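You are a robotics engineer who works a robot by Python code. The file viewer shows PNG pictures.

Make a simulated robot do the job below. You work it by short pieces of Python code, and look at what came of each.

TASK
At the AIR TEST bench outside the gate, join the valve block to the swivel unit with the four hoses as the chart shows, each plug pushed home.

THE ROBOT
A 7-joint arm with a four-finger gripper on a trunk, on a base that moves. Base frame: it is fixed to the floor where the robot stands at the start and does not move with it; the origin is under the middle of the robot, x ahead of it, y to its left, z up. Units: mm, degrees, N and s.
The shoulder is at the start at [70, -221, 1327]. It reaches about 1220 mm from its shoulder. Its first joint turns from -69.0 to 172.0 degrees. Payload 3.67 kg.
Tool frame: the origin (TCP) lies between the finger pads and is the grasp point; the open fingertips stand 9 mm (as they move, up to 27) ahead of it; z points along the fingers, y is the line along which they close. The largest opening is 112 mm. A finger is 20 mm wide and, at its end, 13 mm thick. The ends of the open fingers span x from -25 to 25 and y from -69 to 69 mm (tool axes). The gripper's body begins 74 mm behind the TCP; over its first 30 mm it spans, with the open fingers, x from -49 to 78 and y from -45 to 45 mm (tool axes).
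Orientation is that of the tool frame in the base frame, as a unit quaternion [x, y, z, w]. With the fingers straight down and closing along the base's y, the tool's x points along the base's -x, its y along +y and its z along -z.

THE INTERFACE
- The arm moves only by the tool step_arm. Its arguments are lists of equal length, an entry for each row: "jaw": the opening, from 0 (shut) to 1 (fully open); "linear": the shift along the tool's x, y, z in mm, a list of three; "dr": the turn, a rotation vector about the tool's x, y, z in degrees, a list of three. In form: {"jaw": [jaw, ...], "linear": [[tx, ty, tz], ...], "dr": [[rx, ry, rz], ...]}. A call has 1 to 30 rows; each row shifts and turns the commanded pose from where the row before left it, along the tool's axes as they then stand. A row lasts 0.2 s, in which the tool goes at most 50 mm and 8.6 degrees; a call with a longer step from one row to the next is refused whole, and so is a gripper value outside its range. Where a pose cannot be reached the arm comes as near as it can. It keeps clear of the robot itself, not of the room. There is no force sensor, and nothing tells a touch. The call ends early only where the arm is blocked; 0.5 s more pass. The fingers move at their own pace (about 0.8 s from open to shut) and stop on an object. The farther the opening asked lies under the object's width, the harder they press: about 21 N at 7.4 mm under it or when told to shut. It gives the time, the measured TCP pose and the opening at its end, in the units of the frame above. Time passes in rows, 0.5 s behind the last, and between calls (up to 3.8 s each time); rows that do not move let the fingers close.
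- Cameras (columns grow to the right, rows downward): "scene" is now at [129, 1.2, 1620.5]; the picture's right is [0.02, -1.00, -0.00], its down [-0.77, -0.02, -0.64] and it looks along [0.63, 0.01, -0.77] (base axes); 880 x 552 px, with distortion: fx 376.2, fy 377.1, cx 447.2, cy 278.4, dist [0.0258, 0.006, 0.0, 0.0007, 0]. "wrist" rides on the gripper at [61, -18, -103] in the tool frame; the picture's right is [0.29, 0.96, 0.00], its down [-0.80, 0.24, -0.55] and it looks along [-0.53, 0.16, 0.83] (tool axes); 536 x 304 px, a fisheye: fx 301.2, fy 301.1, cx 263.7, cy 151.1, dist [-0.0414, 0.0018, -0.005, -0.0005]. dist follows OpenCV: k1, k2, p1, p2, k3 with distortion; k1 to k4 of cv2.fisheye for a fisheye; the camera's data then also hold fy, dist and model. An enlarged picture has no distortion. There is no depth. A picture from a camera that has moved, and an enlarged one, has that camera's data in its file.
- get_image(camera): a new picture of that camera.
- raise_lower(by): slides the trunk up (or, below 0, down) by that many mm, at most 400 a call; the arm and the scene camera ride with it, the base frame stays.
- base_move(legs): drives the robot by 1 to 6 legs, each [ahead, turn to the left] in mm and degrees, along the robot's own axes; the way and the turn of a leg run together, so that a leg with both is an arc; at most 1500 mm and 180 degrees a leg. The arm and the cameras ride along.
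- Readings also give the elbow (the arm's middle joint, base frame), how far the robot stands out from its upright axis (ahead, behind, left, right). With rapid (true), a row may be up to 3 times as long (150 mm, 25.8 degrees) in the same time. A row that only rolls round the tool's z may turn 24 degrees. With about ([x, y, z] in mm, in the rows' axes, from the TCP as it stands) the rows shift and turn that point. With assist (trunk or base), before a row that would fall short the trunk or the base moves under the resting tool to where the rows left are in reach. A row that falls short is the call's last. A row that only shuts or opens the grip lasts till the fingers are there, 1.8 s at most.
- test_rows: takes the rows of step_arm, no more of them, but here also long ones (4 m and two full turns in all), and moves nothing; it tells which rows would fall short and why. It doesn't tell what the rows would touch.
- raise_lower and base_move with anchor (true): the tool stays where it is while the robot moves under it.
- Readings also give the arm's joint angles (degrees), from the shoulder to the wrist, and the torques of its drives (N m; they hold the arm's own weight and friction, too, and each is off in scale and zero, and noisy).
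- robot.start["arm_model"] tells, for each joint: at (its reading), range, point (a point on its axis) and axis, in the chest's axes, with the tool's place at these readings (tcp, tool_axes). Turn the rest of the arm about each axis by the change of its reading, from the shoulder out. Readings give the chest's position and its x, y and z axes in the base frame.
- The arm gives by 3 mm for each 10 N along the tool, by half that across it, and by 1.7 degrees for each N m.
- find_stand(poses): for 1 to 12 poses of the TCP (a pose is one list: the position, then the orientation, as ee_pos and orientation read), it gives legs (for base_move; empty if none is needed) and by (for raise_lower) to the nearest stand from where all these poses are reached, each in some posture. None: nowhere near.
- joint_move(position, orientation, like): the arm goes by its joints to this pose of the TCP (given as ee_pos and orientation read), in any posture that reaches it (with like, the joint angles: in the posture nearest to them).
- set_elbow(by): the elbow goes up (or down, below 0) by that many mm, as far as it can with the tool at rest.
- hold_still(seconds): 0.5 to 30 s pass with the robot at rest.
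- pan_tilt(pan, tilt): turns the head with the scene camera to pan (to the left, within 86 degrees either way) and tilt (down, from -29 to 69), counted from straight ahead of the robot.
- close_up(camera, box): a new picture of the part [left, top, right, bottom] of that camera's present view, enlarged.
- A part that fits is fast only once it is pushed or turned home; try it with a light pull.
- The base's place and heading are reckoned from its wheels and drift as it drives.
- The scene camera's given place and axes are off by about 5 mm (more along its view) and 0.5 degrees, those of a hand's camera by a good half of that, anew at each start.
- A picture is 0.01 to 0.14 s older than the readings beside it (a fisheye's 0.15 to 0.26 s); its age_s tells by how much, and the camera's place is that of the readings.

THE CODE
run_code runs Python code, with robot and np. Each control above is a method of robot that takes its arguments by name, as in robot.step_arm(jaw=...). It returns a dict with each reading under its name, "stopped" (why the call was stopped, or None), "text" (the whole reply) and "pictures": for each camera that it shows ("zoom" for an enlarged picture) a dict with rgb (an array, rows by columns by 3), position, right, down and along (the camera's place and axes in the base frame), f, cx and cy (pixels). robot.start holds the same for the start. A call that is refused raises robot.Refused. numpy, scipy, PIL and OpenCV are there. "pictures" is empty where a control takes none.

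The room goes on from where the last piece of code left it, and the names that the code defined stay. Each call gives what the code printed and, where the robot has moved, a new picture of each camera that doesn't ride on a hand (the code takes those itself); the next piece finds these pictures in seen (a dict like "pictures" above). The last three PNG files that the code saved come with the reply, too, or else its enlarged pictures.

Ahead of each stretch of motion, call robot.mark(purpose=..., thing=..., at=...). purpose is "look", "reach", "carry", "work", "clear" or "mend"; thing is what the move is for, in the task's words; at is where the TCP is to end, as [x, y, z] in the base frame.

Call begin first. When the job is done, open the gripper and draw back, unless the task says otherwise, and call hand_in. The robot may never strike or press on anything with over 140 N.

Request:
begin()

```text
The code runs in /workdir/runs/start0.
t: 0.0
ee_pos: [618.2, -313.5, 1169.7]
orientation: [0.0, 1.0, 0.001, 0.0]
finger_gap: 111.9
joint angles: [154.0, 6.1, -7.3, 120.6, -4.1, -32.9, -5.8]
joint torques: [36.88, -7.53, 3.1, -14.07, -0.47, -0.51, 0.57]
elbow: [328.8, -278.5, 1772.4]
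trunk travel left (down, up): [-775.0, 65.0]
robot x, y, heading: [-2.1, -0.0, 0.2]
stands out: [678.0, 280.0, 300.0, 392.0]
chest position: [0.8, -0.2, 1327.7]
chest axes: [[1.0, 0.0, -0.0002], [0.0, 1.0, 0.0003], [0.0002, -0.0003, 1.0]]
head pan, tilt: [1.2, 50.6]
at 0 s; pictures: scene
```

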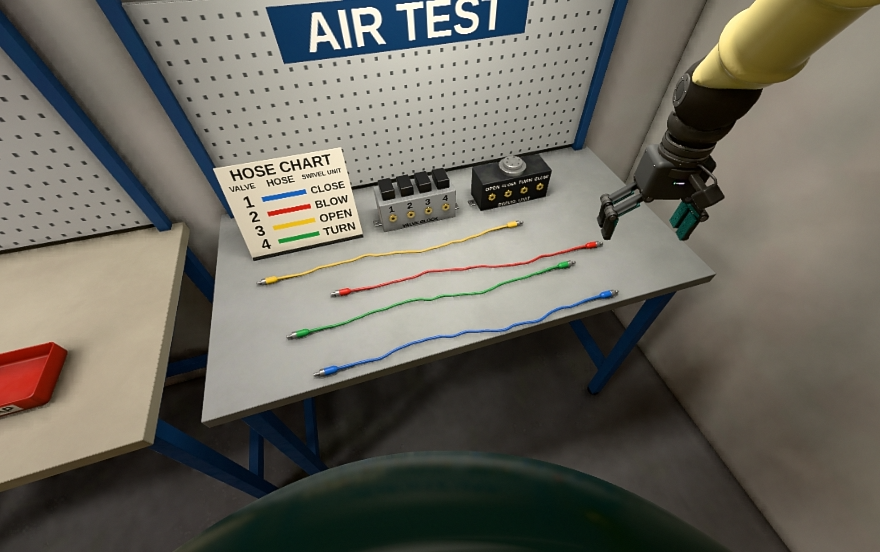

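```python
import numpy as np, cv2, pprint
from PIL import Image
s=robot.start
for k,v in s.items():
    if k!='pictures': print(k, v)
for c,p in s['pictures'].items():
    print(c,{k:v for k,v in p.items() if k!='rgb'})
z1=robot.close_up(camera='scene',box=[360,140,570,245])
z2=robot.close_up(camera='scene',box=[205,140,385,270])
print(z1['text'])
print({k:v for k,v in z1['pictures']['zoom'].items() if k!='rgb'}, z1['pictures']['zoom']['rgb'].shape)
```

```text
stopped None
text t: 0.0
ee_pos: [618.2, -313.5, 1169.7]
orientation: [0.0, 1.0, 0.001, 0.0]
finger_gap: 111.9
joint angles: [154.0, 6.1, -7.3, 120.6, -4.1, -32.9, -5.8]
joint torques: [36.88, -7.53, 3.1, -14.07, -0.47, -0.51, 0.57]
elbow: [328.8, -278.5, 1772.4]
trunk travel left (down, up): [-775.0, 65.0]
robot x, y, heading: [-2.1, -0.0, 0.2]
stands out: [678.0, 280.0, 300.0, 392.0]
chest position: [0.8, -0.2, 1327.7]
chest axes: [[1.0, 0.0, -0.0002], [0.0, 1.0, 0.0003], [0.0002, -0.0003, 1.0]]
head pan, tilt: [1.2, 50.6]
t 0.0
ee_pos [618.2, -313.5, 1169.7]
orientation [0.0, 1.0, 0.001, 0.0]
finger_gap 111.9
joint angles [154.0, 6.1, -7.3, 120.6, -4.1, -32.9, -5.8]
joint torques [36.88, -7.53, 3.1, -14.07, -0.47, -0.51, 0.57]
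elbow [328.8, -278.5, 1772.4]
trunk travel left (down, up) [-775.0, 65.0]
robot x, y, heading [-2.1, -0.0, 0.2]
stands out [678.0, 280.0, 300.0, 392.0]
chest position [0.8, -0.2, 1327.7]
chest axes [[1.0, 0.0, -0.0002], [0.0, 1.0, 0.0003], [0.0002, -0.0003, 1.0]]
head pan, tilt [1.2, 50.6]
arm_model {'at': [153.98, 6.11, -7.33, 120.61, -4.11, -32.87, -5.81], 'range': [[-66.0, 170.0], [-23.0, 147.0], [-147.0, 147.0], [2.0, 144.0], [-164.0, 164.0], [-115.0, 115.0], [-172.0, 172.0]], 'point': [[69.8, -135.7, 0.1], [69.8, -221.0, 0.2], [137.8, -237.6, 139.6], [328.9, -280.8, 448.5], [442.1, -295.0, 339.3], [618.3, -313.0, 65.2], [618.4, -313.1, 10.2]], 'axis': [[0.0, -1.0, 0.0003], [0.8987, -0.0002, -0.4385], [0.4361, -0.106, 0.8937], [0.1608, 0.9862, 0.0385], [0.54, -0.0553, -0.8398], [-0.1012, -0.9949, 0.0004], [0.0002, -0.0004, -1.0]], 'slides': [False, False, False, False, False, False, False], 'tcp': [618.4, -313.1, -156.3], 'tool_axes': [[-1.0, 0.0, -0.0002], [0.0, 1.0, -0.0004], [0.0002, -0.0004, -1.0]]}
scene {'position': array([1.2900e+02, 1.2000e+00, 1.6205e+03]), 'right': array([ 2.170e-02, -9.998e-01, -3.000e-04]), 'down': array([-0.7723, -0.0165, -0.6351]), 'along': array([ 0.6349,  0.014 , -0.7725]), 'f': 376.2, 'cx': 447.2, 'cy': 278.4, 'fy': 377.1, 'dist': array([0.0258, 0.006 , 0.    , 0.0007, 0.    ]), 'model': 'radial', 'age_s': 0.089}
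wrist {'position': array([ 558.4, -333.9, 1274.3]), 'right': array([-2.869e-01,  9.580e-01, -6.000e-04]), 'down': array([0.798 , 0.2393, 0.5531]), 'along': array([ 0.53  ,  0.1582, -0.8331]), 'f': 301.2, 'cx': 263.7, 'cy': 151.1, 'fy': 301.1, 'dist': array([-0.0414,  0.0018, -0.005 , -0.0005]), 'model': 'fisheye', 'age_s': 0.198}
4.20 times; it has an f, cx and cy of its own
{'position': array([1.2900e+02, 1.2000e+00, 1.6205e+03]), 'right': array([ 2.170e-02, -9.998e-01, -3.000e-04]), 'down': array([-0.7723, -0.0165, -0.6351]), 'along': array([ 0.6349,  0.014 , -0.7725]), 'f': 1580.7, 'cx': 365.9, 'cy': 632.9, 'age_s': 0.089} (548, 880, 3)
at 0 s; pictures: 002_zoom.png, 003_zoom.png
```

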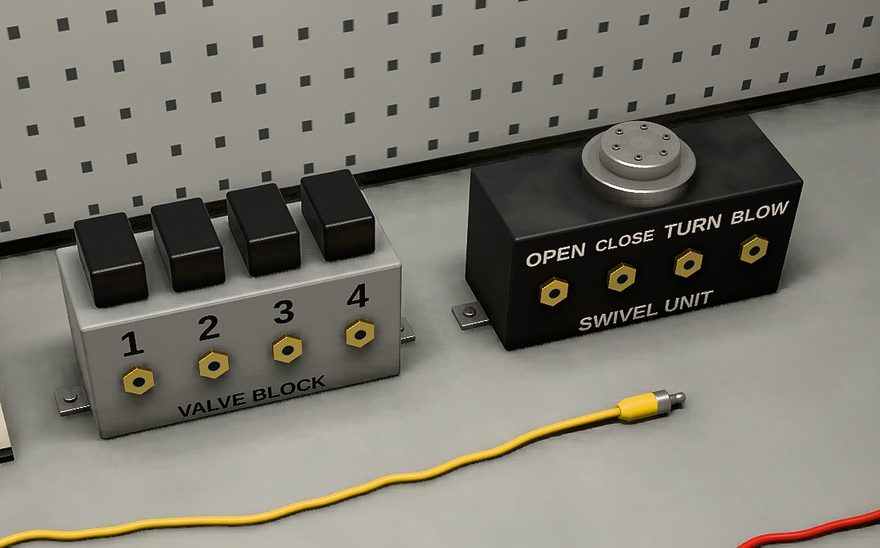

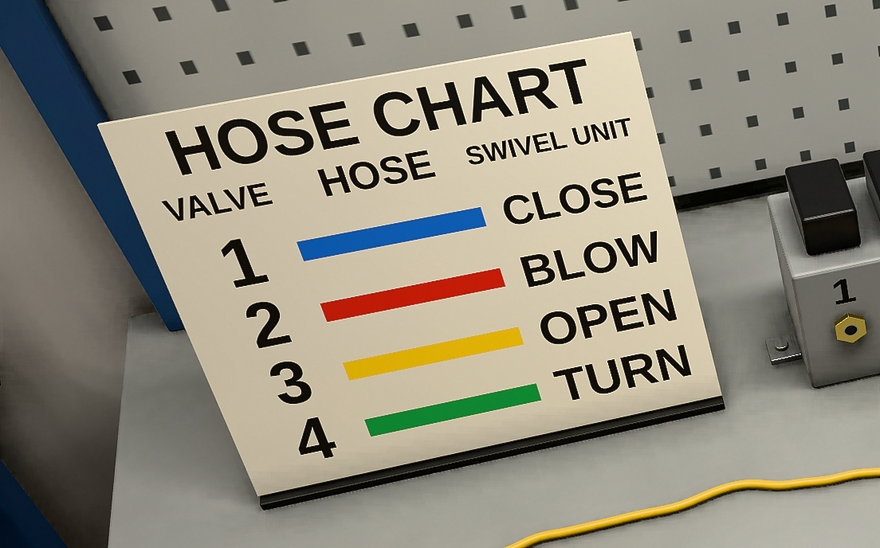

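```python
def cam(p): return {k:v for k,v in p.items() if k!='rgb'}
def save(p,name,scale=1):
    im=Image.fromarray(p['rgb'])
    if scale!=1: im=im.resize((int(im.width*scale),int(im.height*scale)),Image.LANCZOS)
    im.save(name)
w0=robot.get_image(camera='wrist')['pictures']['wrist']
s0=robot.get_image(camera='scene')['pictures']['scene']
save(w0,'w0.png',2); save(s0,'s0.png',2)
print(cam(w0))
import os; print(os.getcwd(), os.listdir('.'))
```

```text
{'position': array([ 558.4, -333.9, 1274.3]), 'right': array([-2.869e-01,  9.580e-01, -6.000e-04]), 'down': array([0.798 , 0.2393, 0.5531]), 'along': array([ 0.53  ,  0.1582, -0.8331]), 'f': 301.2, 'cx': 263.7, 'cy': 151.1, 'fy': 301.1, 'dist': array([-0.0414,  0.0018, -0.005 , -0.0005]), 'model': 'fisheye', 'age_s': 0.198}
/workdir/runs/start0 ['now.json', '.link', 's0.png', '.new', '.mark', '.shown', 'printed.txt', 'w0.png', 'pics']
at 0 s; pictures: w0.png, s0.png
```

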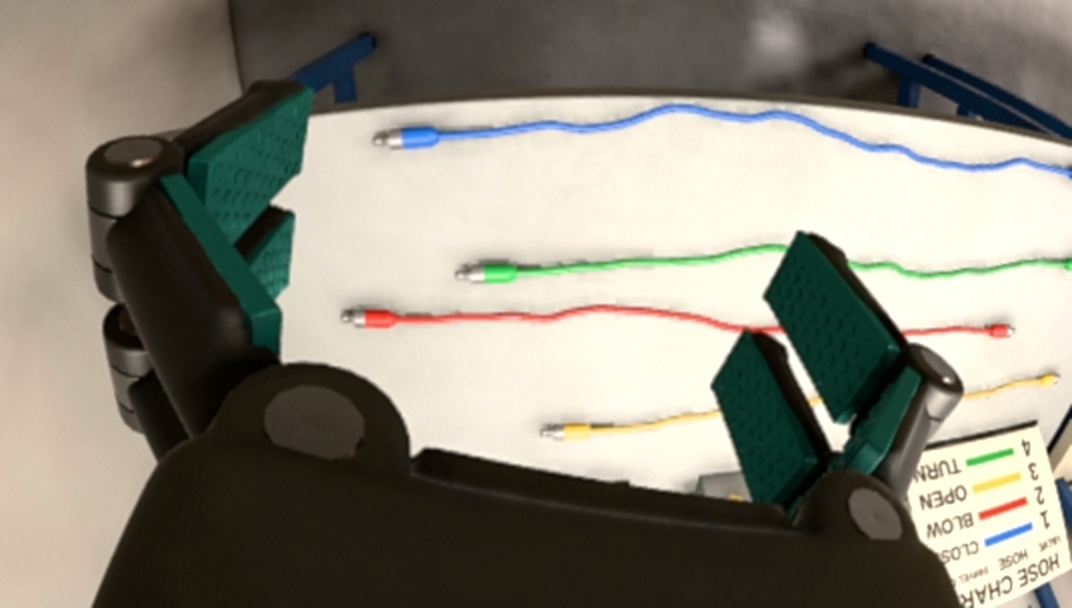

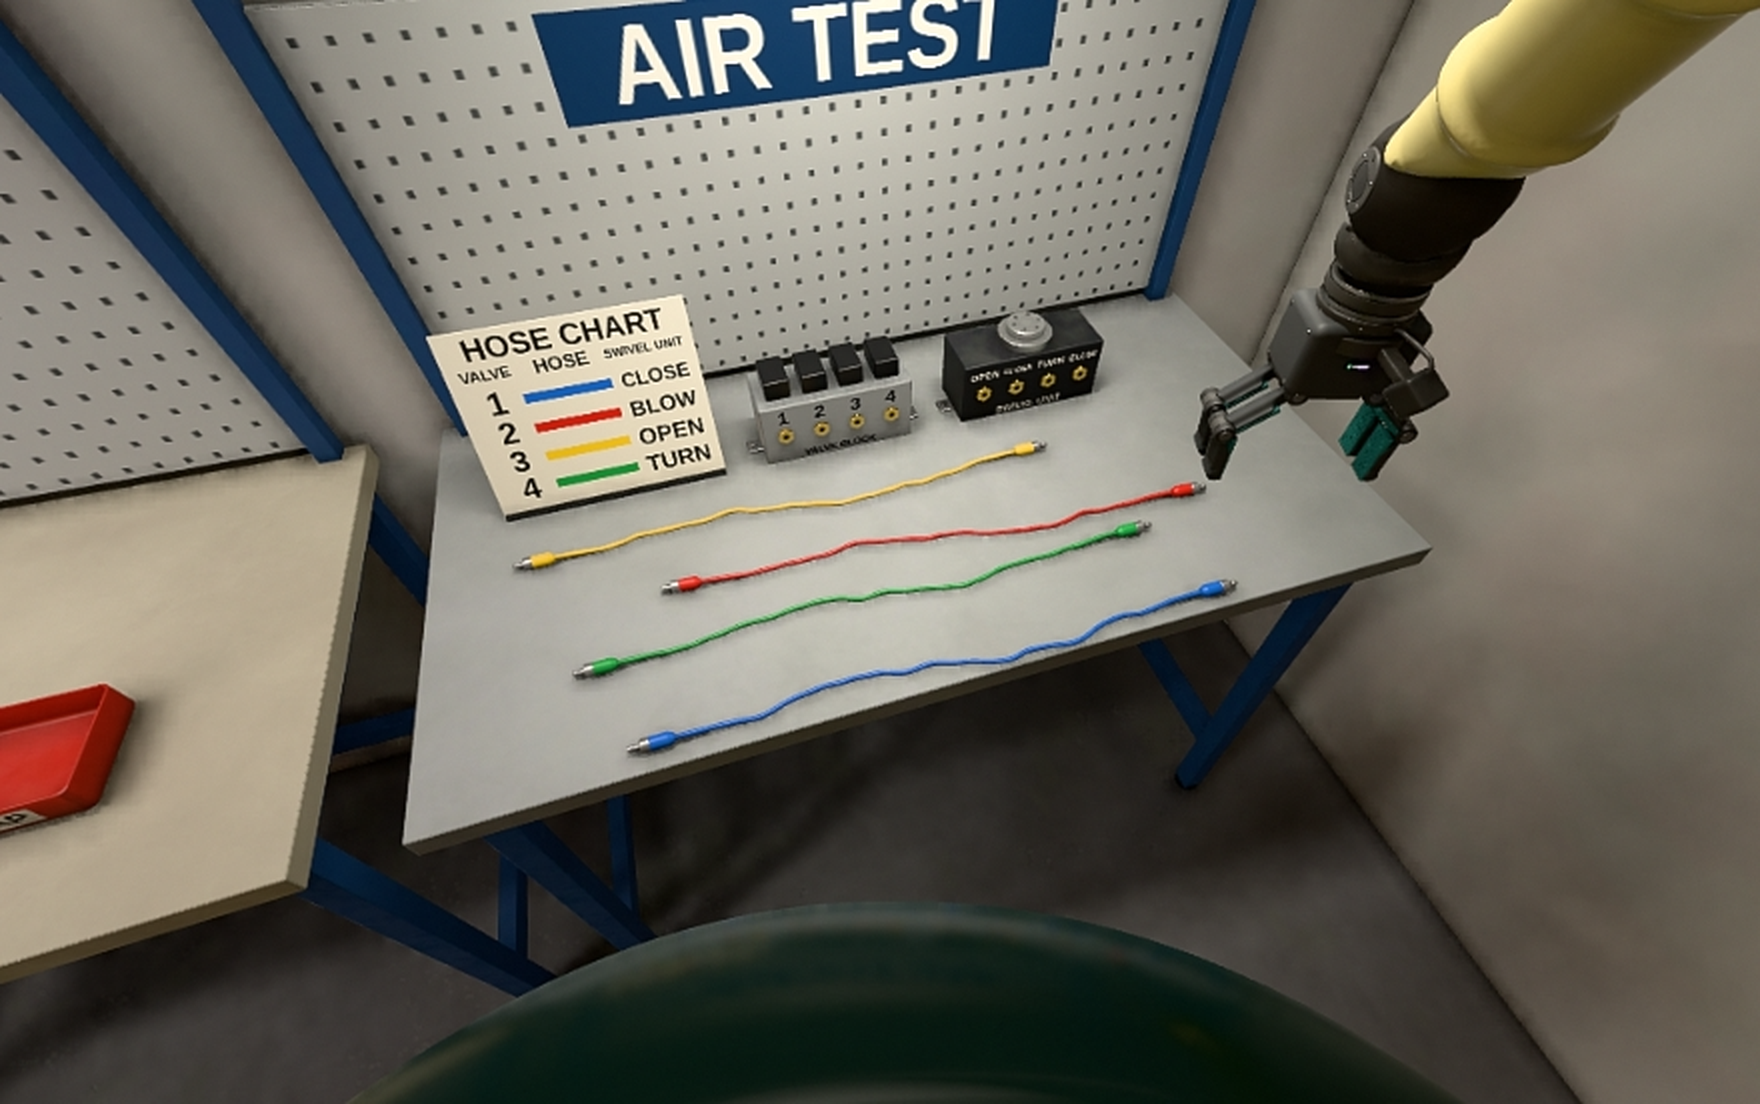

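```python
def ray(p,u,v):
    if p.get('model')=='fisheye':
        K=np.array([[p['f'],0,p['cx']],[0,p['fy'],p['cy']],[0,0,1]])
        n=cv2.fisheye.undistortPoints(np.array([[[u,v]]],float),K,np.array(p['dist'],float))[0,0]
    elif p.get('model')=='radial':
        K=np.array([[p['f'],0,p['cx']],[0,p['fy'],p['cy']],[0,0,1]])
        n=cv2.undistortPoints(np.array([[[u,v]]],float),K,np.array(p['dist'],float))[0,0]
    else:
        n=np.array([(u-p['cx'])/p['f'],(v-p['cy'])/p['f']])
    d=p['right']*n[0]+p['down']*n[1]+p['along']
    return np.array(p['position'],float),d/np.linalg.norm(d)
def proj(p,X):
    X=np.atleast_2d(np.array(X,float))-p['position']
    c=np.stack([X@p['right'],X@p['down'],X@p['along']],1)
    if p.get('model')=='fisheye':
        K=np.array([[p['f'],0,p['cx']],[0,p['fy'],p['cy']],[0,0,1]])
        return cv2.fisheye.projectPoints(c[None],np.zeros(3),np.zeros(3),K,np.array(p['dist'],float))[0][0]
    if p.get('model')=='radial':
        K=np.array([[p['f'],0,p['cx']],[0,p['fy'],p['cy']],[0,0,1]])
        return cv2.projectPoints(c,np.zeros(3),np.zeros(3),K,np.array(p['dist'],float))[0][:,0]
    return np.stack([c[:,0]/c[:,2]*p['f']+p['cx'],c[:,1]/c[:,2]*p['f']+p['cy']],1)
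def tri(rays):
    A=np.zeros((3,3));b=np.zeros(3)
    for o,d in rays:
        M=np.eye(3)-np.outer(d,d);A+=M;b+=M@o
    X=np.linalg.solve(A,b)
    return X,[round(float(np.linalg.norm(np.cross(X-o,d))),2) for o,d in rays]
def onz(p,u,v,z):
    o,d=ray(p,u,v); return o+d*(z-o[2])/d[2]
def zoom(c,u,v,w=None,h=None):
    if c=='scene': w=w or 146; h=h or w*552/880
    else: w=w or 89; h=h or w*304/536
    W,H=(880,552) if c=='scene' else (536,304)
    l=min(max(u-w/2,0),W-w); t=min(max(v-h/2,0),H-h)
    return robot.close_up(camera=c,box=[l,t,l+w,t+h])['pictures']['zoom']
np.set_printoptions(precision=2,suppress=True,linewidth=150)
zsR=zoom('scene',565,258,146)
zwR=zoom('wrist',230,145,230,200)
save(zsR,'a.png',1.5);save(zwR,'b.png',2)
print(cam(zsR),zsR['rgb'].shape);print(cam(zwR),zwR['rgb'].shape)
```

```text
{'position': array([ 129. ,    1.2, 1620.5]), 'right': array([ 0.02, -1.  , -0.  ]), 'down': array([-0.77, -0.02, -0.64]), 'along': array([ 0.63,  0.01, -0.77]), 'f': 2260.6, 'cx': -263.2, 'cy': 396.2, 'age_s': 0.089} (548, 880, 3)
{'position': array([ 558.4, -333.9, 1274.3]), 'right': array([-0.29,  0.96, -0.  ]), 'down': array([0.8 , 0.24, 0.55]), 'along': array([ 0.53,  0.16, -0.83]), 'f': 617.5, 'cx': 355.7, 'cy': 283.8, 'age_s': 0.198} (536, 536, 3)
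at 0 s; pictures: a.png, b.png
```

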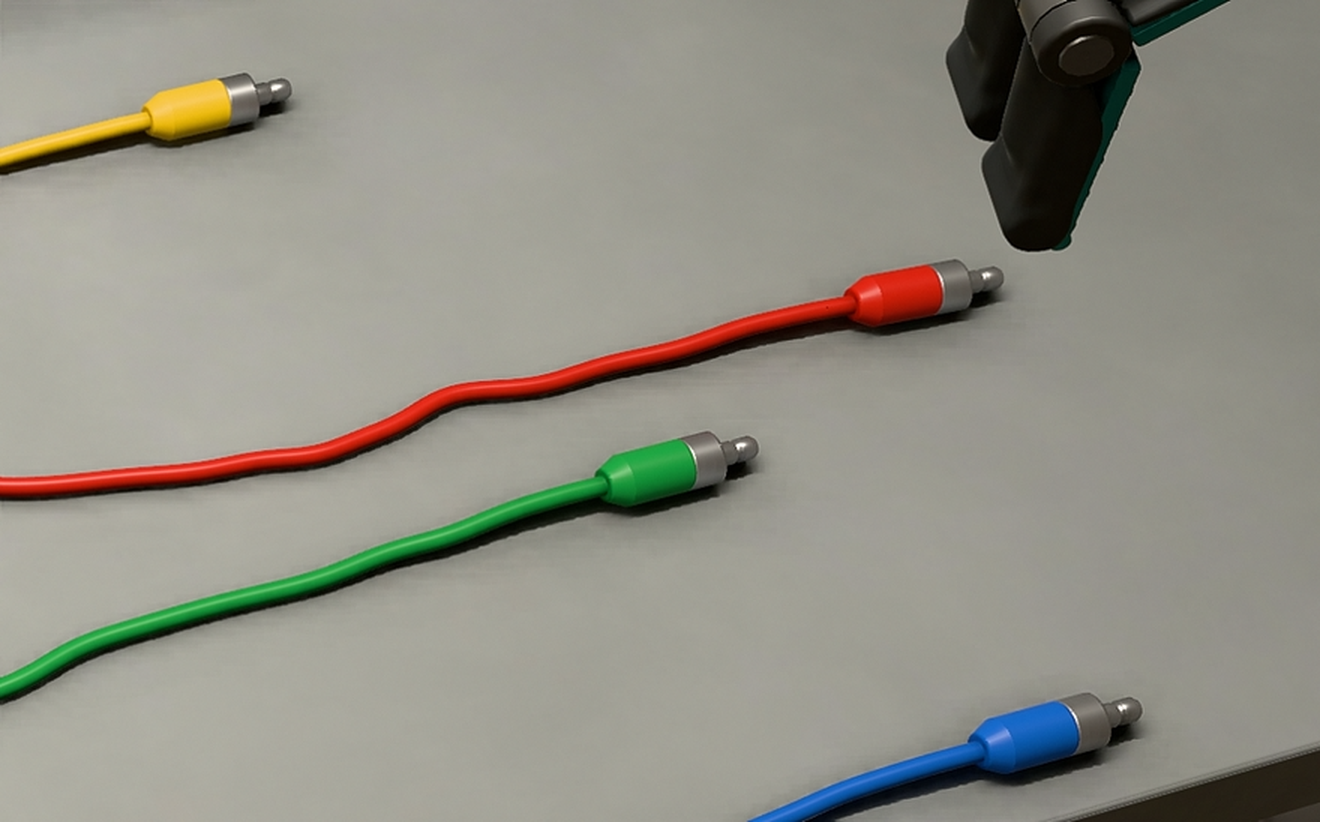

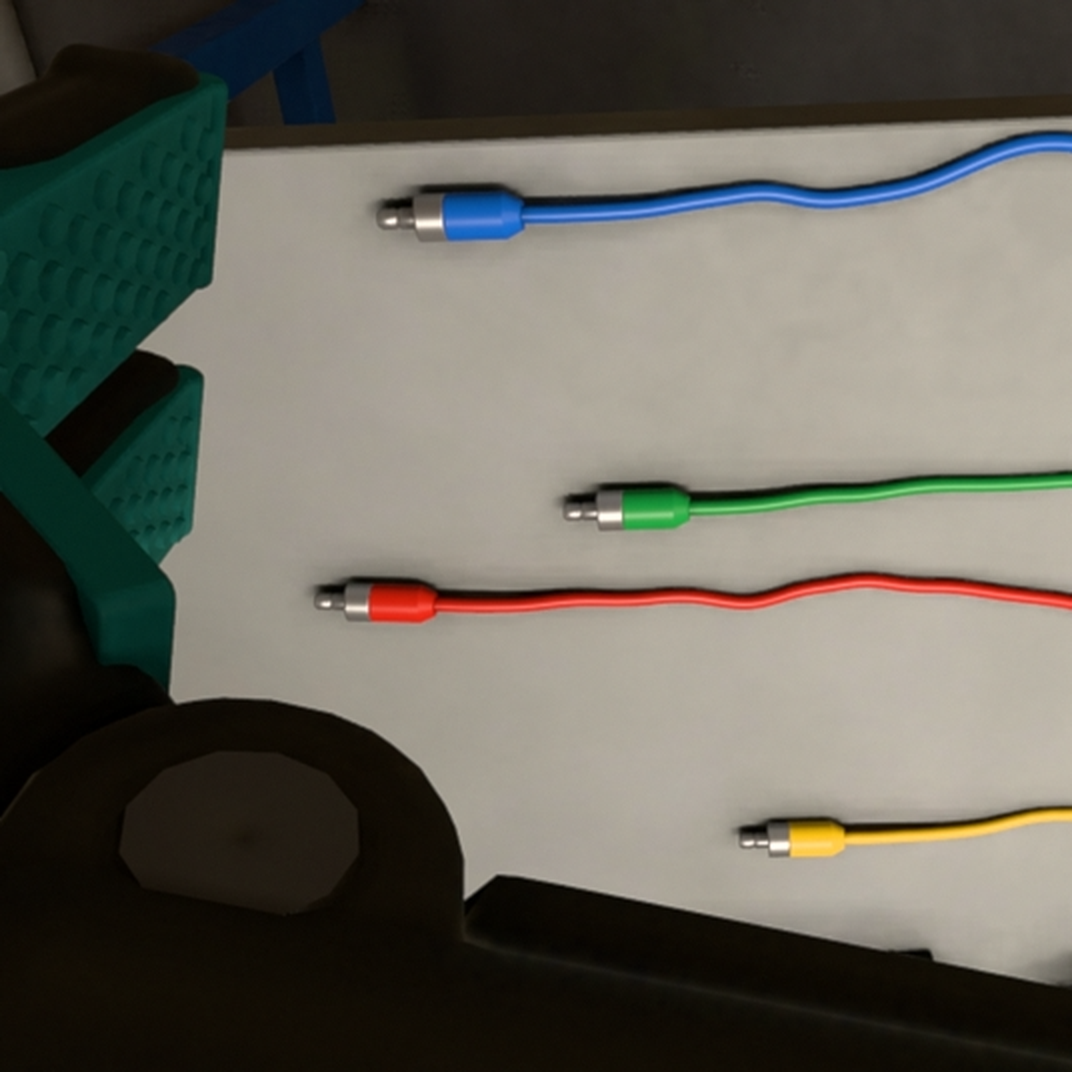

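```python
def px(U,V,s): return (U+.5)/s-.5,(V+.5)/s-.5
S={'y':[(291,87),(146,122)],'r':[(1003,276),(850,305)],'g':[(758,446),(602,487)],'b':[(1142,708),(977,752)]}
Wv={'y':[(739,839),(845,837)],'r':[(314,601),(436,602)],'g':[(563,511),(690,507)],'b':[(377,217),(523,214)]}
for k in S:
    P=[]
    for i in range(2):
        X,e=tri([ray(zsR,*px(*S[k][i],1.5)),ray(zwR,*px(*Wv[k][i],2))]);P.append(X);print(k,X,e)
    print('  len',np.linalg.norm(P[0]-P[1]))
zsL=zoom('scene',305,328,180,140)
save(zsL,'a.png',2)
zV=zoom('scene',417,200,100,80);zS=zoom('scene',511,184,100,80)
save(zV,'b.png',1.5);save(zS,'c.png',1.5)
print(cam(zsL),zsL['rgb'].shape,cam(zV),zV['rgb'].shape)
```

```text
y [ 954.39 -202.83  875.45] [3.22, 3.22]
y [ 942.14 -155.49  871.46] [2.55, 2.55]
  len 49.059545150042425
r [ 853.53 -399.9   899.32] [0.1, 0.1]
r [ 849.43 -356.77  889.24] [0.86, 0.86]
  len 44.48114763033393
g [ 797.24 -319.76  884.95] [0.43, 0.43]
g [ 786.5  -274.43  877.78] [0.28, 0.28]
  len 47.141895565502594
b [ 704.95 -403.16  885.75] [3.94, 3.94]
b [ 693.56 -358.64  878.99] [3.08, 3.08]
  len 46.44735948605329
{'position': array([ 129. ,    1.2, 1620.5]), 'right': array([ 0.02, -1.  , -0.  ]), 'down': array([-0.77, -0.02, -0.64]), 'along': array([ 0.63,  0.01, -0.77]), 'f': 1480.7, 'cx': 995.2, 'cy': 80.0, 'age_s': 0.089} (548, 880, 3) {'position': array([ 129. ,    1.2, 1620.5]), 'right': array([ 0.02, -1.  , -0.  ]), 'down': array([-0.77, -0.02, -0.64]), 'along': array([ 0.63,  0.01, -0.77]), 'f': 2591.6, 'cx': 647.8, 'cy': 811.7, 'age_s': 0.089} (548, 880, 3)
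at 0 s; pictures: a.png, b.png, c.png
```

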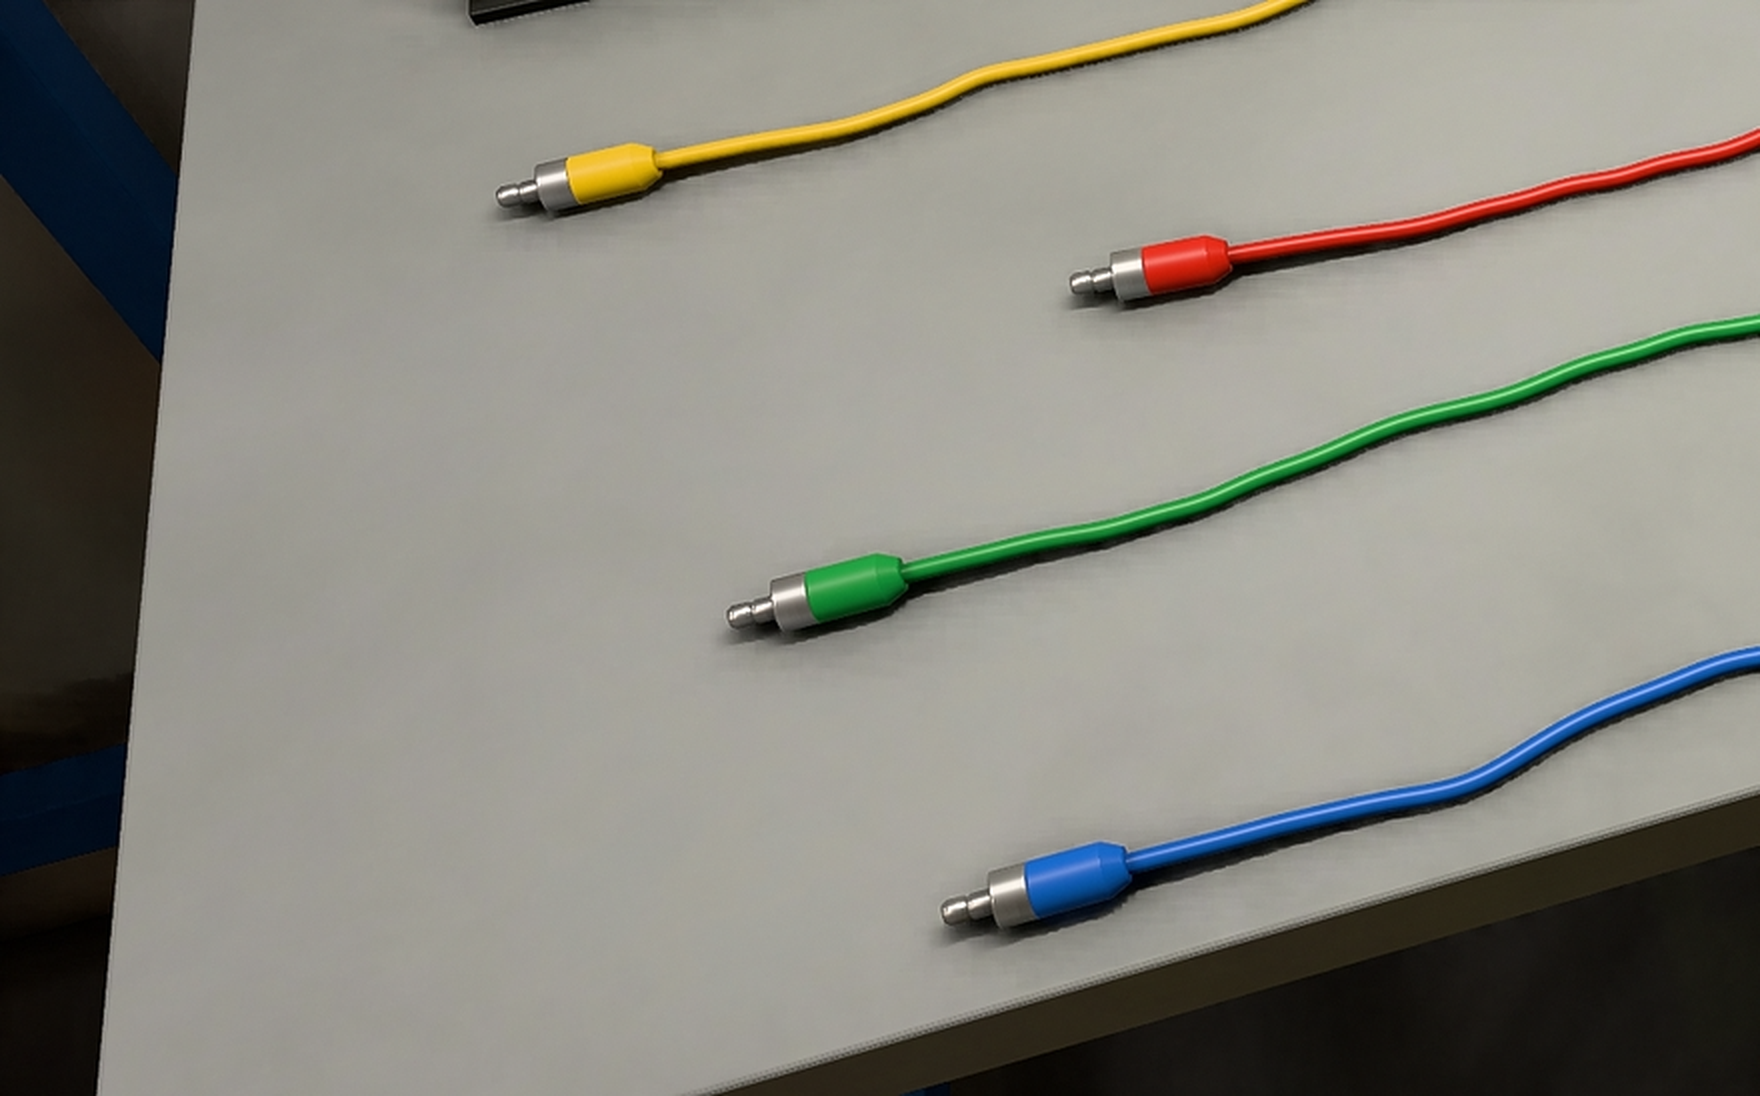

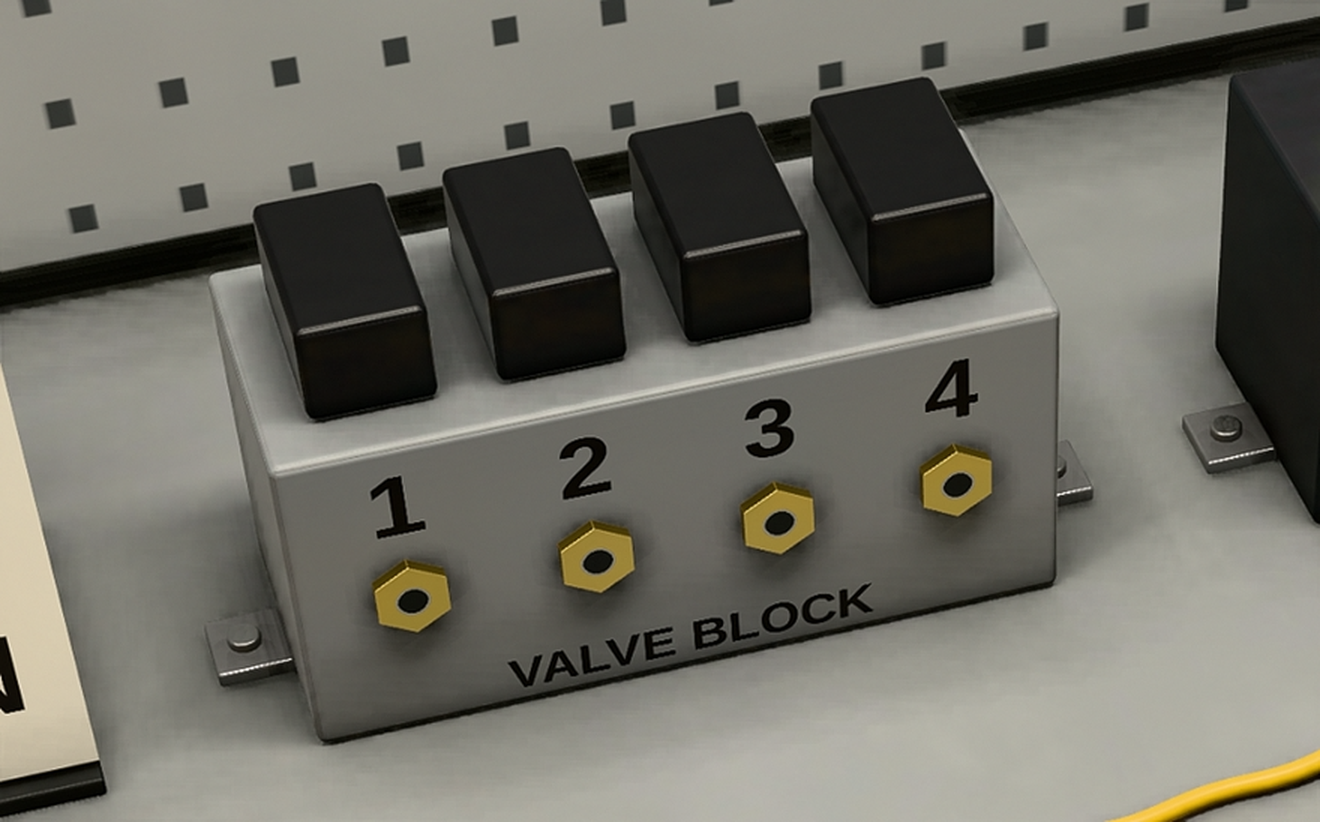

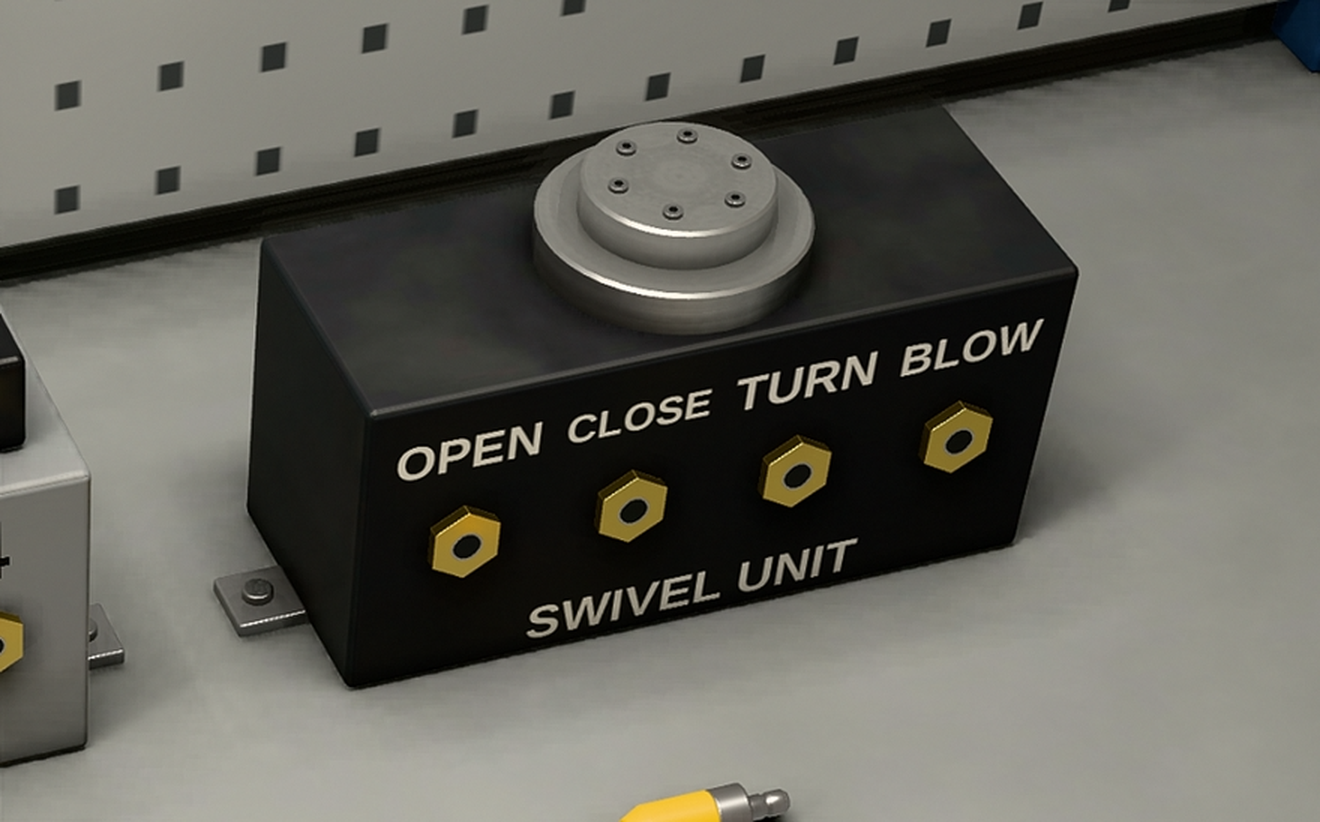

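```python
ZT=868
def on(p,U,V,s,z): return onz(p,*px(U,V,s),z)
for n,(U,V) in dict(FL=(403,845),FR=(1431,548),BR=(1172,294),BL=(441,430)).items(): print(n,on(s0,U,V,2,ZT))
def onplane(p,u,v,P,n):
    o,d=ray(p,u,v); return o+d*((P-o)@n)/(d@n)
for nm,z,bl,br,tl,tr,ports in [('V',zV,(322,743),(1055,585),(274,472),(1059,313),[(413,601),(598,562),(779,523),(957,485)]),('S',zS,(350,688),(1015,543),(372,414),(1079,269),[(467,546),(633,511),(797,476),(958,441)])]:
    A=on(z,*bl,1.5,ZT);B=on(z,*br,1.5,ZT);r=(B-A)/np.linalg.norm(B-A);n=np.array([-r[1],r[0],0])
    print(nm,A,B,np.linalg.norm(B-A),np.degrees(np.arctan2(n[1],n[0])))
    print(' top',onplane(z,*px(*tl,1.5),A,n),onplane(z,*px(*tr,1.5),A,n))
    for q in ports: print('  port',onplane(z,*px(*q,1.5),A-4*n,n))
    if nm=='V':
        H=onplane(z,*px(*tl,1.5),A,n)[2]
        sb=on(z,310,420,1.5,H);print('sol base',sb,(sb-A)@n,'top',onplane(z,*px(298,333,1.5),sb,n), 'back',(on(z,210,277,1.5,H)-A)@n)
    else:
        H=onplane(z,*px(*tl,1.5),A,n)[2]
        sb=on(z,700,333,1.5,H);print('disc base',sb,(sb-A)@n,'top',onplane(z,*px(700,297,1.5),sb,n), 'back',(on(z,262,240,1.5,H)-A)@n)
L={'y':[(496,197),(660,160)],'r':[(1070,284),(1231,255)],'g':[(726,617),(906,571)],'b':[(941,913),(1130,863)]}
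for k in L:
    a,b=[on(zsL,*q,2,ZT+8) for q in L[k]];print(k,'L',a,b,np.linalg.norm(a-b),np.degrees(np.arctan2(*(a-b)[1::-1])))
    a,b=[on(zsR,*q,1.5,ZT+8) for q in S[k]];print(k,'R',a,b,np.linalg.norm(a-b),np.degrees(np.arctan2(*(a-b)[1::-1])))
    a,b=[on(zwR,*q,2,ZT+8) for q in Wv[k]];print(k,'Rw',a,b,np.linalg.norm(a-b),np.degrees(np.arctan2(*(a-b)[1::-1])))
print('chart',on(s0,507,520,2,ZT),on(s0,726,473,2,ZT))
zg=zoom('scene',660,170,170,170); save(zg,'a.png',1.5)
```

```text
FL [375.2  486.51 868.  ]
FR [ 777.73 -674.79  868.  ]
BR [1368.97 -469.48  868.  ]
BL [977.31 694.99 868.  ]
V [914.77 199.56 868.  ] [984.92  -4.06 868.  ] 215.36570871591246 19.009165864287063
 top [914.78 199.54 964.38] [984.75  -3.57 964.69]
  port [920.87 169.56 915.37]
  port [937.64 120.9  915.47]
  port [954.35  72.39 915.86]
  port [971.08  23.81 916.13]
sol base [935.93 192.93 964.38] 17.84697438192036 top [936.13 192.34 992.44] back 86.03798737715125
S [1013.12  -81.21  868.  ] [1084.5  -286.03  868.  ] 216.8978031973867 19.213222520440546
 top [1012.89  -80.56  965.42] [1083.99 -284.57  965.81]
  port [1019.44 -111.5   915.55]
  port [1036.38 -160.11  915.5 ]
  port [1053.41 -208.99  915.6 ]
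  port [1070.42 -257.79  915.94]
disc base [1051.84 -173.89  965.42] 6.060691275863892 top [1051.23 -172.14  977.68] back 85.70945841288608
y L [715.33 495.98 876.  ] [731.8  447.87 876.  ] 50.84821754486223 108.90265964692155
y R [ 958.54 -202.82  876.  ] [ 940.92 -154.53  876.  ] 51.41142005867184 -69.95687182843714
y Rw [ 949.4  -204.24  876.  ] [ 934.4  -158.68  876.  ] 47.96771629767426 -71.77379216492844
r L [684.37 303.34 876.  ] [696.93 254.81 876.  ] 50.132898514439496 104.50564640987592
r R [ 877.09 -412.86  876.  ] [ 863.58 -363.13  876.  ] 51.529015737686066 -74.80971366251568
r Rw [ 871.76 -404.04  876.  ] [ 858.42 -357.89  876.  ] 48.04276561078688 -73.87874409389678
g L [562.37 376.33 876.  ] [578.85 328.26 876.  ] 50.81442954731617 108.9252448672677
g R [ 804.86 -323.78  876.  ] [ 787.74 -275.16  876.  ] 51.54720757585233 -70.6114191612579
g Rw [ 803.19 -319.23  876.  ] [ 787.81 -274.01  876.  ] 47.756284330226094 -71.21236675995091
b L [472.61 291.63 876.  ] [488.23 243.76 876.  ] 50.355373373950194 108.06904372638387
b R [ 709.4  -411.05  876.  ] [ 693.16 -361.87  876.  ] 51.79489007667101 -71.73391944862114
b Rw [ 711.63 -402.13  876.  ] [ 697.01 -356.77  876.  ] 47.65348886259376 -72.13254375889441
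chart [800.87 536.37 868.  ] [897.27 258.66 868.  ]
at 0 s; pictures: a.png
```

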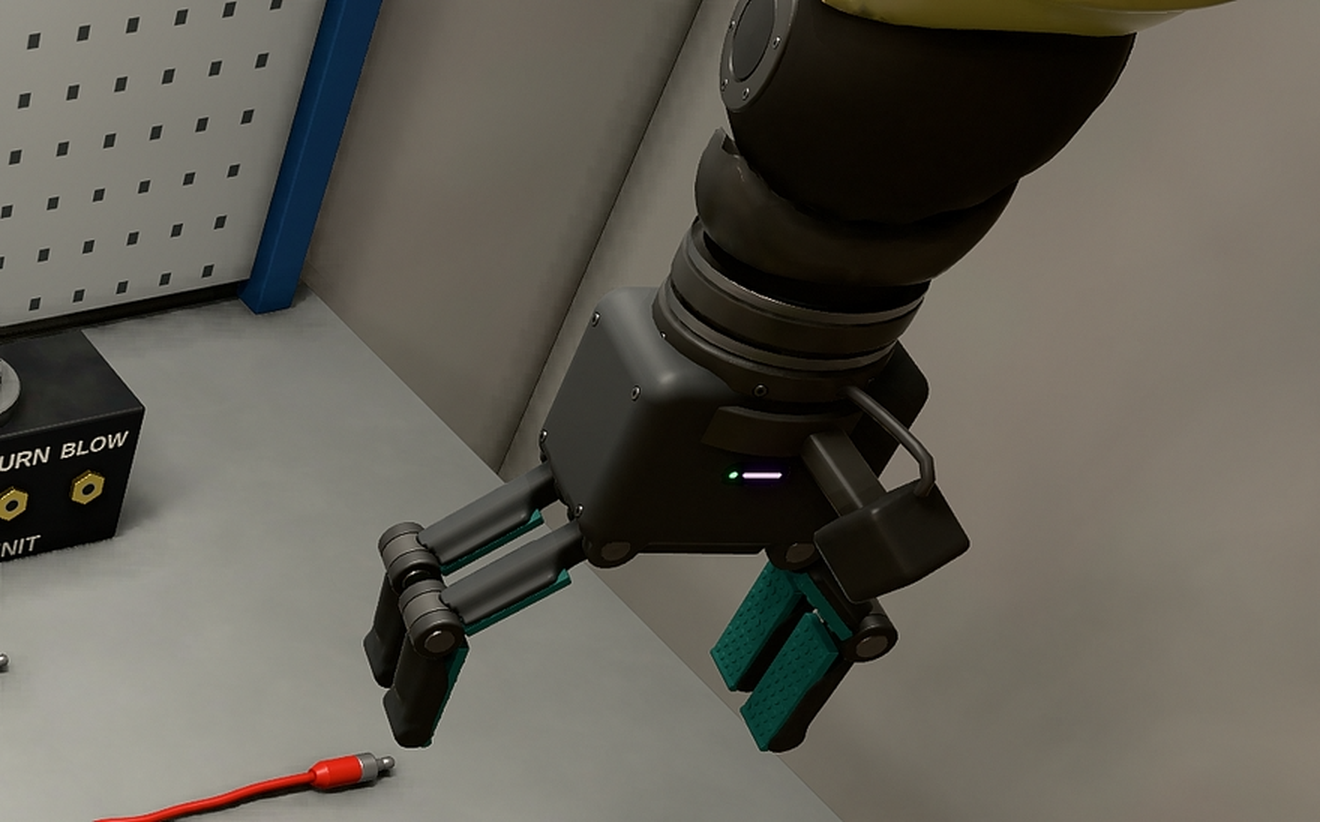

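```python
from scipy.spatial.transform import Rotation as Rot
def Rz(a): return Rot.from_euler('z',a,degrees=True).as_matrix()
R0=np.array([[-1,0,0],[0,1,0],[0,0,-1.]])
def Rdown(yaw): return Rz(yaw)@R0
def pose7(p,yaw): return list(map(float,p))+list(map(float,Rot.from_matrix(Rdown(yaw)).as_quat()))
ps=[pose7([728,458,890],109),pose7([944,-164,890],-71),pose7([866,-373,890],-71),pose7([485,253,890],109),pose7([696,-371,890],-71),pose7([893,160,933],19),pose7([1042,-267,933],19),pose7([1000,-280,1030],19)]
r=robot.find_stand(poses=ps);print(r['text'])
# chart plane
A=on(s0,507,520,2,ZT);B=on(s0,726,473,2,ZT);r_=(B-A)/np.linalg.norm(B-A);n=np.array([-r_[1],r_[0],0])
print(A,B,onplane(s0,*px(427,336,2),A,n),onplane(s0,*px(683,296,2),A,n))
print('leg foot',on(s0,1183,785,2,0))
```

```text
legs: [[0.0, 18.4], [237.2, 0.0], [0.0, -18.4]]
by: 0.0
[800.87 536.37 868.  ] [897.27 258.66 868.  ] [ 809.66  511.06 1146.9 ] [ 897.25  258.71 1145.46]
leg foot [ 821.57 -623.06    0.  ]
at 0 s; pictures: scene
```

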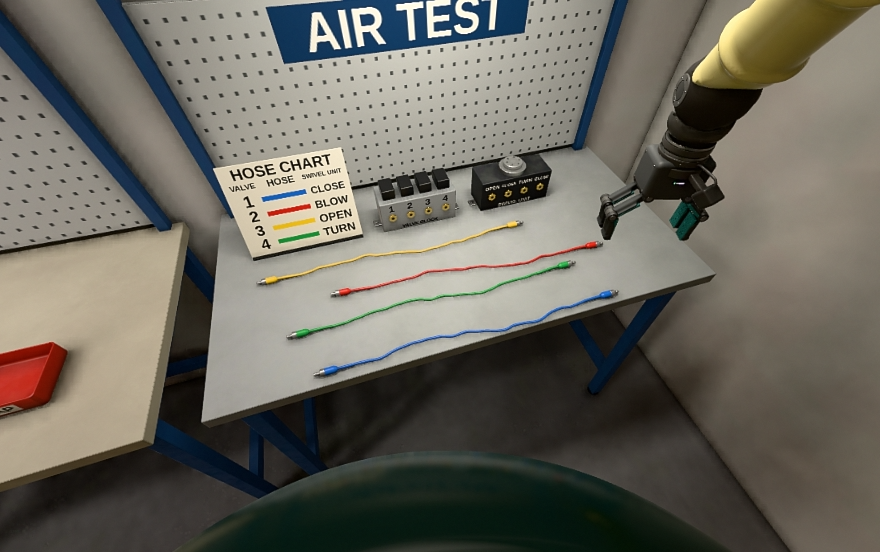

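```python
from scipy.optimize import least_squares
am=robot.start['arm_model'];q0=np.array(am['at']);AX=np.array(am['axis']);AX/=np.linalg.norm(AX,axis=1)[:,None];PT=np.array(am['point']);RG=np.array(am['range'])
def fk(q):
    R=np.eye(3);t=np.zeros(3);pts=[]
    for i in range(7):
        pts.append(R@PT[i]+t)
        Ri=Rot.from_rotvec(AX[i]*np.radians(q[i]-q0[i])).as_matrix()
        t=R@(PT[i]-Ri@PT[i])+t;R=R@Ri
    return R@np.array(am['tcp'])+t,R@np.array(am['tool_axes']).T,pts
def ik(p,R,qs):
    def f(q):
        a,b,_=fk(q);return np.r_[a-p,300*Rot.from_matrix(b@R.T).as_rotvec(),0.01*(q-qs)]
    r=least_squares(f,np.clip(qs,RG[:,0]+4,RG[:,1]-4),bounds=(RG[:,0]+3,RG[:,1]-3));return r.x,np.linalg.norm(r.fun[:6])
tg=[([944,-164,890],-71),([990,-120,933],19),([728,458,890],109),([925,62,933],19),([866,-373,890],-71),([1042,-267,933],19),([694,264,890],109),([576,338,890],109),([696,-371,890],-71),([485,253,890],109),([893,160,933],19)]
for (bx,by,hd,cz) in [(138,23,19,1327),(180,30,19,1327),(180,30,19,1227)]:
    print(bx,by,hd,cz);q=q0.copy()
    for p,y in tg:
        pc=Rz(-hd)@(np.array(p)-[bx,by,cz]);q,e=ik(pc,Rdown(y-hd),q);print('  ',p,y,q.round(0),round(e,1),fk(q)[2][3].round(0))
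```

```text
138 23 19 1327
   [944, -164, 890] -71 [119.   8. -17. 100.  32. -23.  45.] 0.0 [ 537. -302.  216.]
   [990, -120, 933] 19 [122.  15.  -6.  94.  -6. -27. -11.] 0.0 [ 512. -360.  238.]
   [728, 458, 890] 109 [113. -20.  29.  83. -34. -35. -31.] 0.0 [526. -27. 160.]
   [925, 62, 933] 19 [123.   2.   2.  99.  -6. -24.   5.] 0.0 [ 527. -237.  250.]
   [866, -373, 890] -71 [126.  28. -25. 106.  21. -16.  34.] 0.0 [ 456. -479.  236.]
   [1042, -267, 933] 19 [121.  27.  -9.  84. -10. -34. -20.] 0.0 [ 483. -463.  206.]
   [694, 264, 890] 109 [123. -16.  19. 110. -31. -14. -35.] 0.0 [503. -62. 242.]
   [576, 338, 890] 109 [122. -20.  32. 112. -61. -20.   3.] 0.0 [494. -25. 230.]
   [696, -371, 890] -71 [134.  36. -30. 127. -10.   2.  55.] 0.0 [ 387. -538.  265.]
   [485, 253, 890] 109 [ 123.  -20.   35.  127. -101.  -19.   47.] 0.0 [489. -25. 240.]
   [893, 160, 933] 19 [115.  17.  31.  97. -62. -41.  53.] 0.0 [ 539. -358.  181.]
180 30 19 1327
   [944, -164, 890] -71 [121.   9. -17. 106.  34. -18.  41.] 0.0 [ 527. -313.  232.]
   [990, -120, 933] 19 [125.  15.  -8. 101.  -5. -23. -11.] 0.0 [ 503. -359.  256.]
   [728, 458, 890] 109 [115. -20.  31.  88. -40. -33. -24.] 0.0 [521. -25. 172.]
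   [925, 62, 933] 19 [125.   3.   3. 105. -12. -20.  11.] 0.0 [ 518. -243.  266.]
   [866, -373, 890] -71 [129.  31. -26. 111.  14. -12.  37.] 0.0 [ 431. -504.  247.]
   [1042, -267, 933] 19 [125.  30.  -9.  91. -17. -30. -15.] 0.0 [ 460. -483.  226.]
   [694, 264, 890] 109 [125. -19.  20. 114. -36. -11. -27.] 0.0 [489. -40. 251.]
   [576, 338, 890] 109 [122. -20.  35. 115. -73. -21.  17.] 0.0 [495. -23. 228.]
   [696, -371, 890] -71 [134.  36. -33. 131. -24.   7.  67.] 0.0 [ 384. -542.  265.]
   [485, 253, 890] 109 [ 122.  -20.   38.  130. -107.  -24.   56.] 0.0 [494. -22. 227.]
   [893, 160, 933] 19 [116.  19.  32. 103. -68. -40.  61.] 0.0 [ 533. -371.  187.]
180 30 19 1227
   [944, -164, 890] -71 [130.   5. -21. 110.  31. -25.  44.] 0.0 [ 487. -280.  307.]
   [990, -120, 933] 19 [134.  14.  -9. 104.  -6. -30. -11.] 0.0 [ 454. -351.  327.]
   [728, 458, 890] 109 [126. -20.  33.  92. -28. -36. -32.] 0.0 [480. -24. 255.]
   [925, 62, 933] 19 [135.  -0.   1. 108.  -1. -27.   2.] 0.0 [ 466. -220.  339.]
   [866, -373, 890] -71 [137.  23. -33. 115.  24. -20.  28.] 0.0 [ 413. -441.  325.]
   [1042, -267, 933] 19 [133.  24. -16.  94.  -7. -35. -22.] 0.0 [ 436. -441.  299.]
   [694, 264, 890] 109 [135. -15.  25. 118. -26. -17. -37.] 0.0 [444. -76. 333.]
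   [576, 338, 890] 109 [136. -20.  38. 119. -43. -20.  -8.] 0.0 [424. -22. 326.]
   [696, -371, 890] -71 [149.  30. -40. 135.   3.  -3.  38.] 0.0 [ 319. -501.  362.]
   [485, 253, 890] 109 [139. -20.  43. 134. -79. -15.  33.] 0.0 [404. -20. 346.]
   [893, 160, 933] 19 [129.  13.  24. 106. -48. -37.  48.] 0.0 [ 488. -322.  294.]
at 0 s; pictures: none, as the robot has not moved
```

```python
LOG=[]
def rd(r): return np.array(r['ee_pos'],float),Rot.from_quat(r['orientation']).as_matrix()
robot.mark(purpose='reach',thing='yellow hose',at=[824,-72,1170])
r=robot.base_move(legs=[[140,19]]);print(r['text']);last=r
w1=robot.get_image(camera='wrist')['pictures']['wrist']
s1=robot.get_image(camera='scene')['pictures']['scene']
save(w1,'w.png',2);print(cam(w1));print(cam(s1))
```

```text
t: 2.0
ee_pos: [827.5, -68.2, 1169.6]
orientation: [-0.168, 0.986, 0.0, 0.0]
finger_gap: 111.9
joint angles: [154.0, 6.1, -7.3, 120.6, -4.1, -32.9, -5.8]
joint torques: [36.69, -6.55, 2.79, -13.7, -0.27, -0.42, 0.39]
elbow: [545.0, -136.5, 1774.2]
trunk travel left (down, up): [-775.0, 65.0]
robot x, y, heading: [141.0, 24.3, 19.4]
stands out: [677.0, 280.0, 300.0, 392.0]
chest position: [138.8, 22.4, 1326.7]
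chest axes: [[0.9432, 0.3323, 0.0008], [-0.3323, 0.9432, 0.0005], [-0.0006, -0.0008, 1.0]]
head pan, tilt: [1.2, 50.6]
{'position': array([ 777.5, -106.9, 1274.3]), 'right': array([-0.59,  0.81,  0.  ]), 'down': array([0.67, 0.49, 0.56]), 'along': array([ 0.45,  0.33, -0.83]), 'f': 301.2, 'cx': 263.7, 'cy': 151.1, 'fy': 301.1, 'dist': array([-0.04,  0.  , -0.01, -0.  ]), 'model': 'fisheye', 'age_s': 0.213}
{'position': array([ 260.2,   66.4, 1620.7]), 'right': array([ 0.35, -0.94, -0.  ]), 'down': array([-0.72, -0.27, -0.64]), 'along': array([ 0.59,  0.22, -0.77]), 'f': 376.2, 'cx': 447.2, 'cy': 278.4, 'fy': 377.1, 'dist': array([0.03, 0.01, 0.  , 0.  , 0.  ]), 'model': 'radial', 'age_s': 0.07}
at 2 s; pictures: scene, w.png
```

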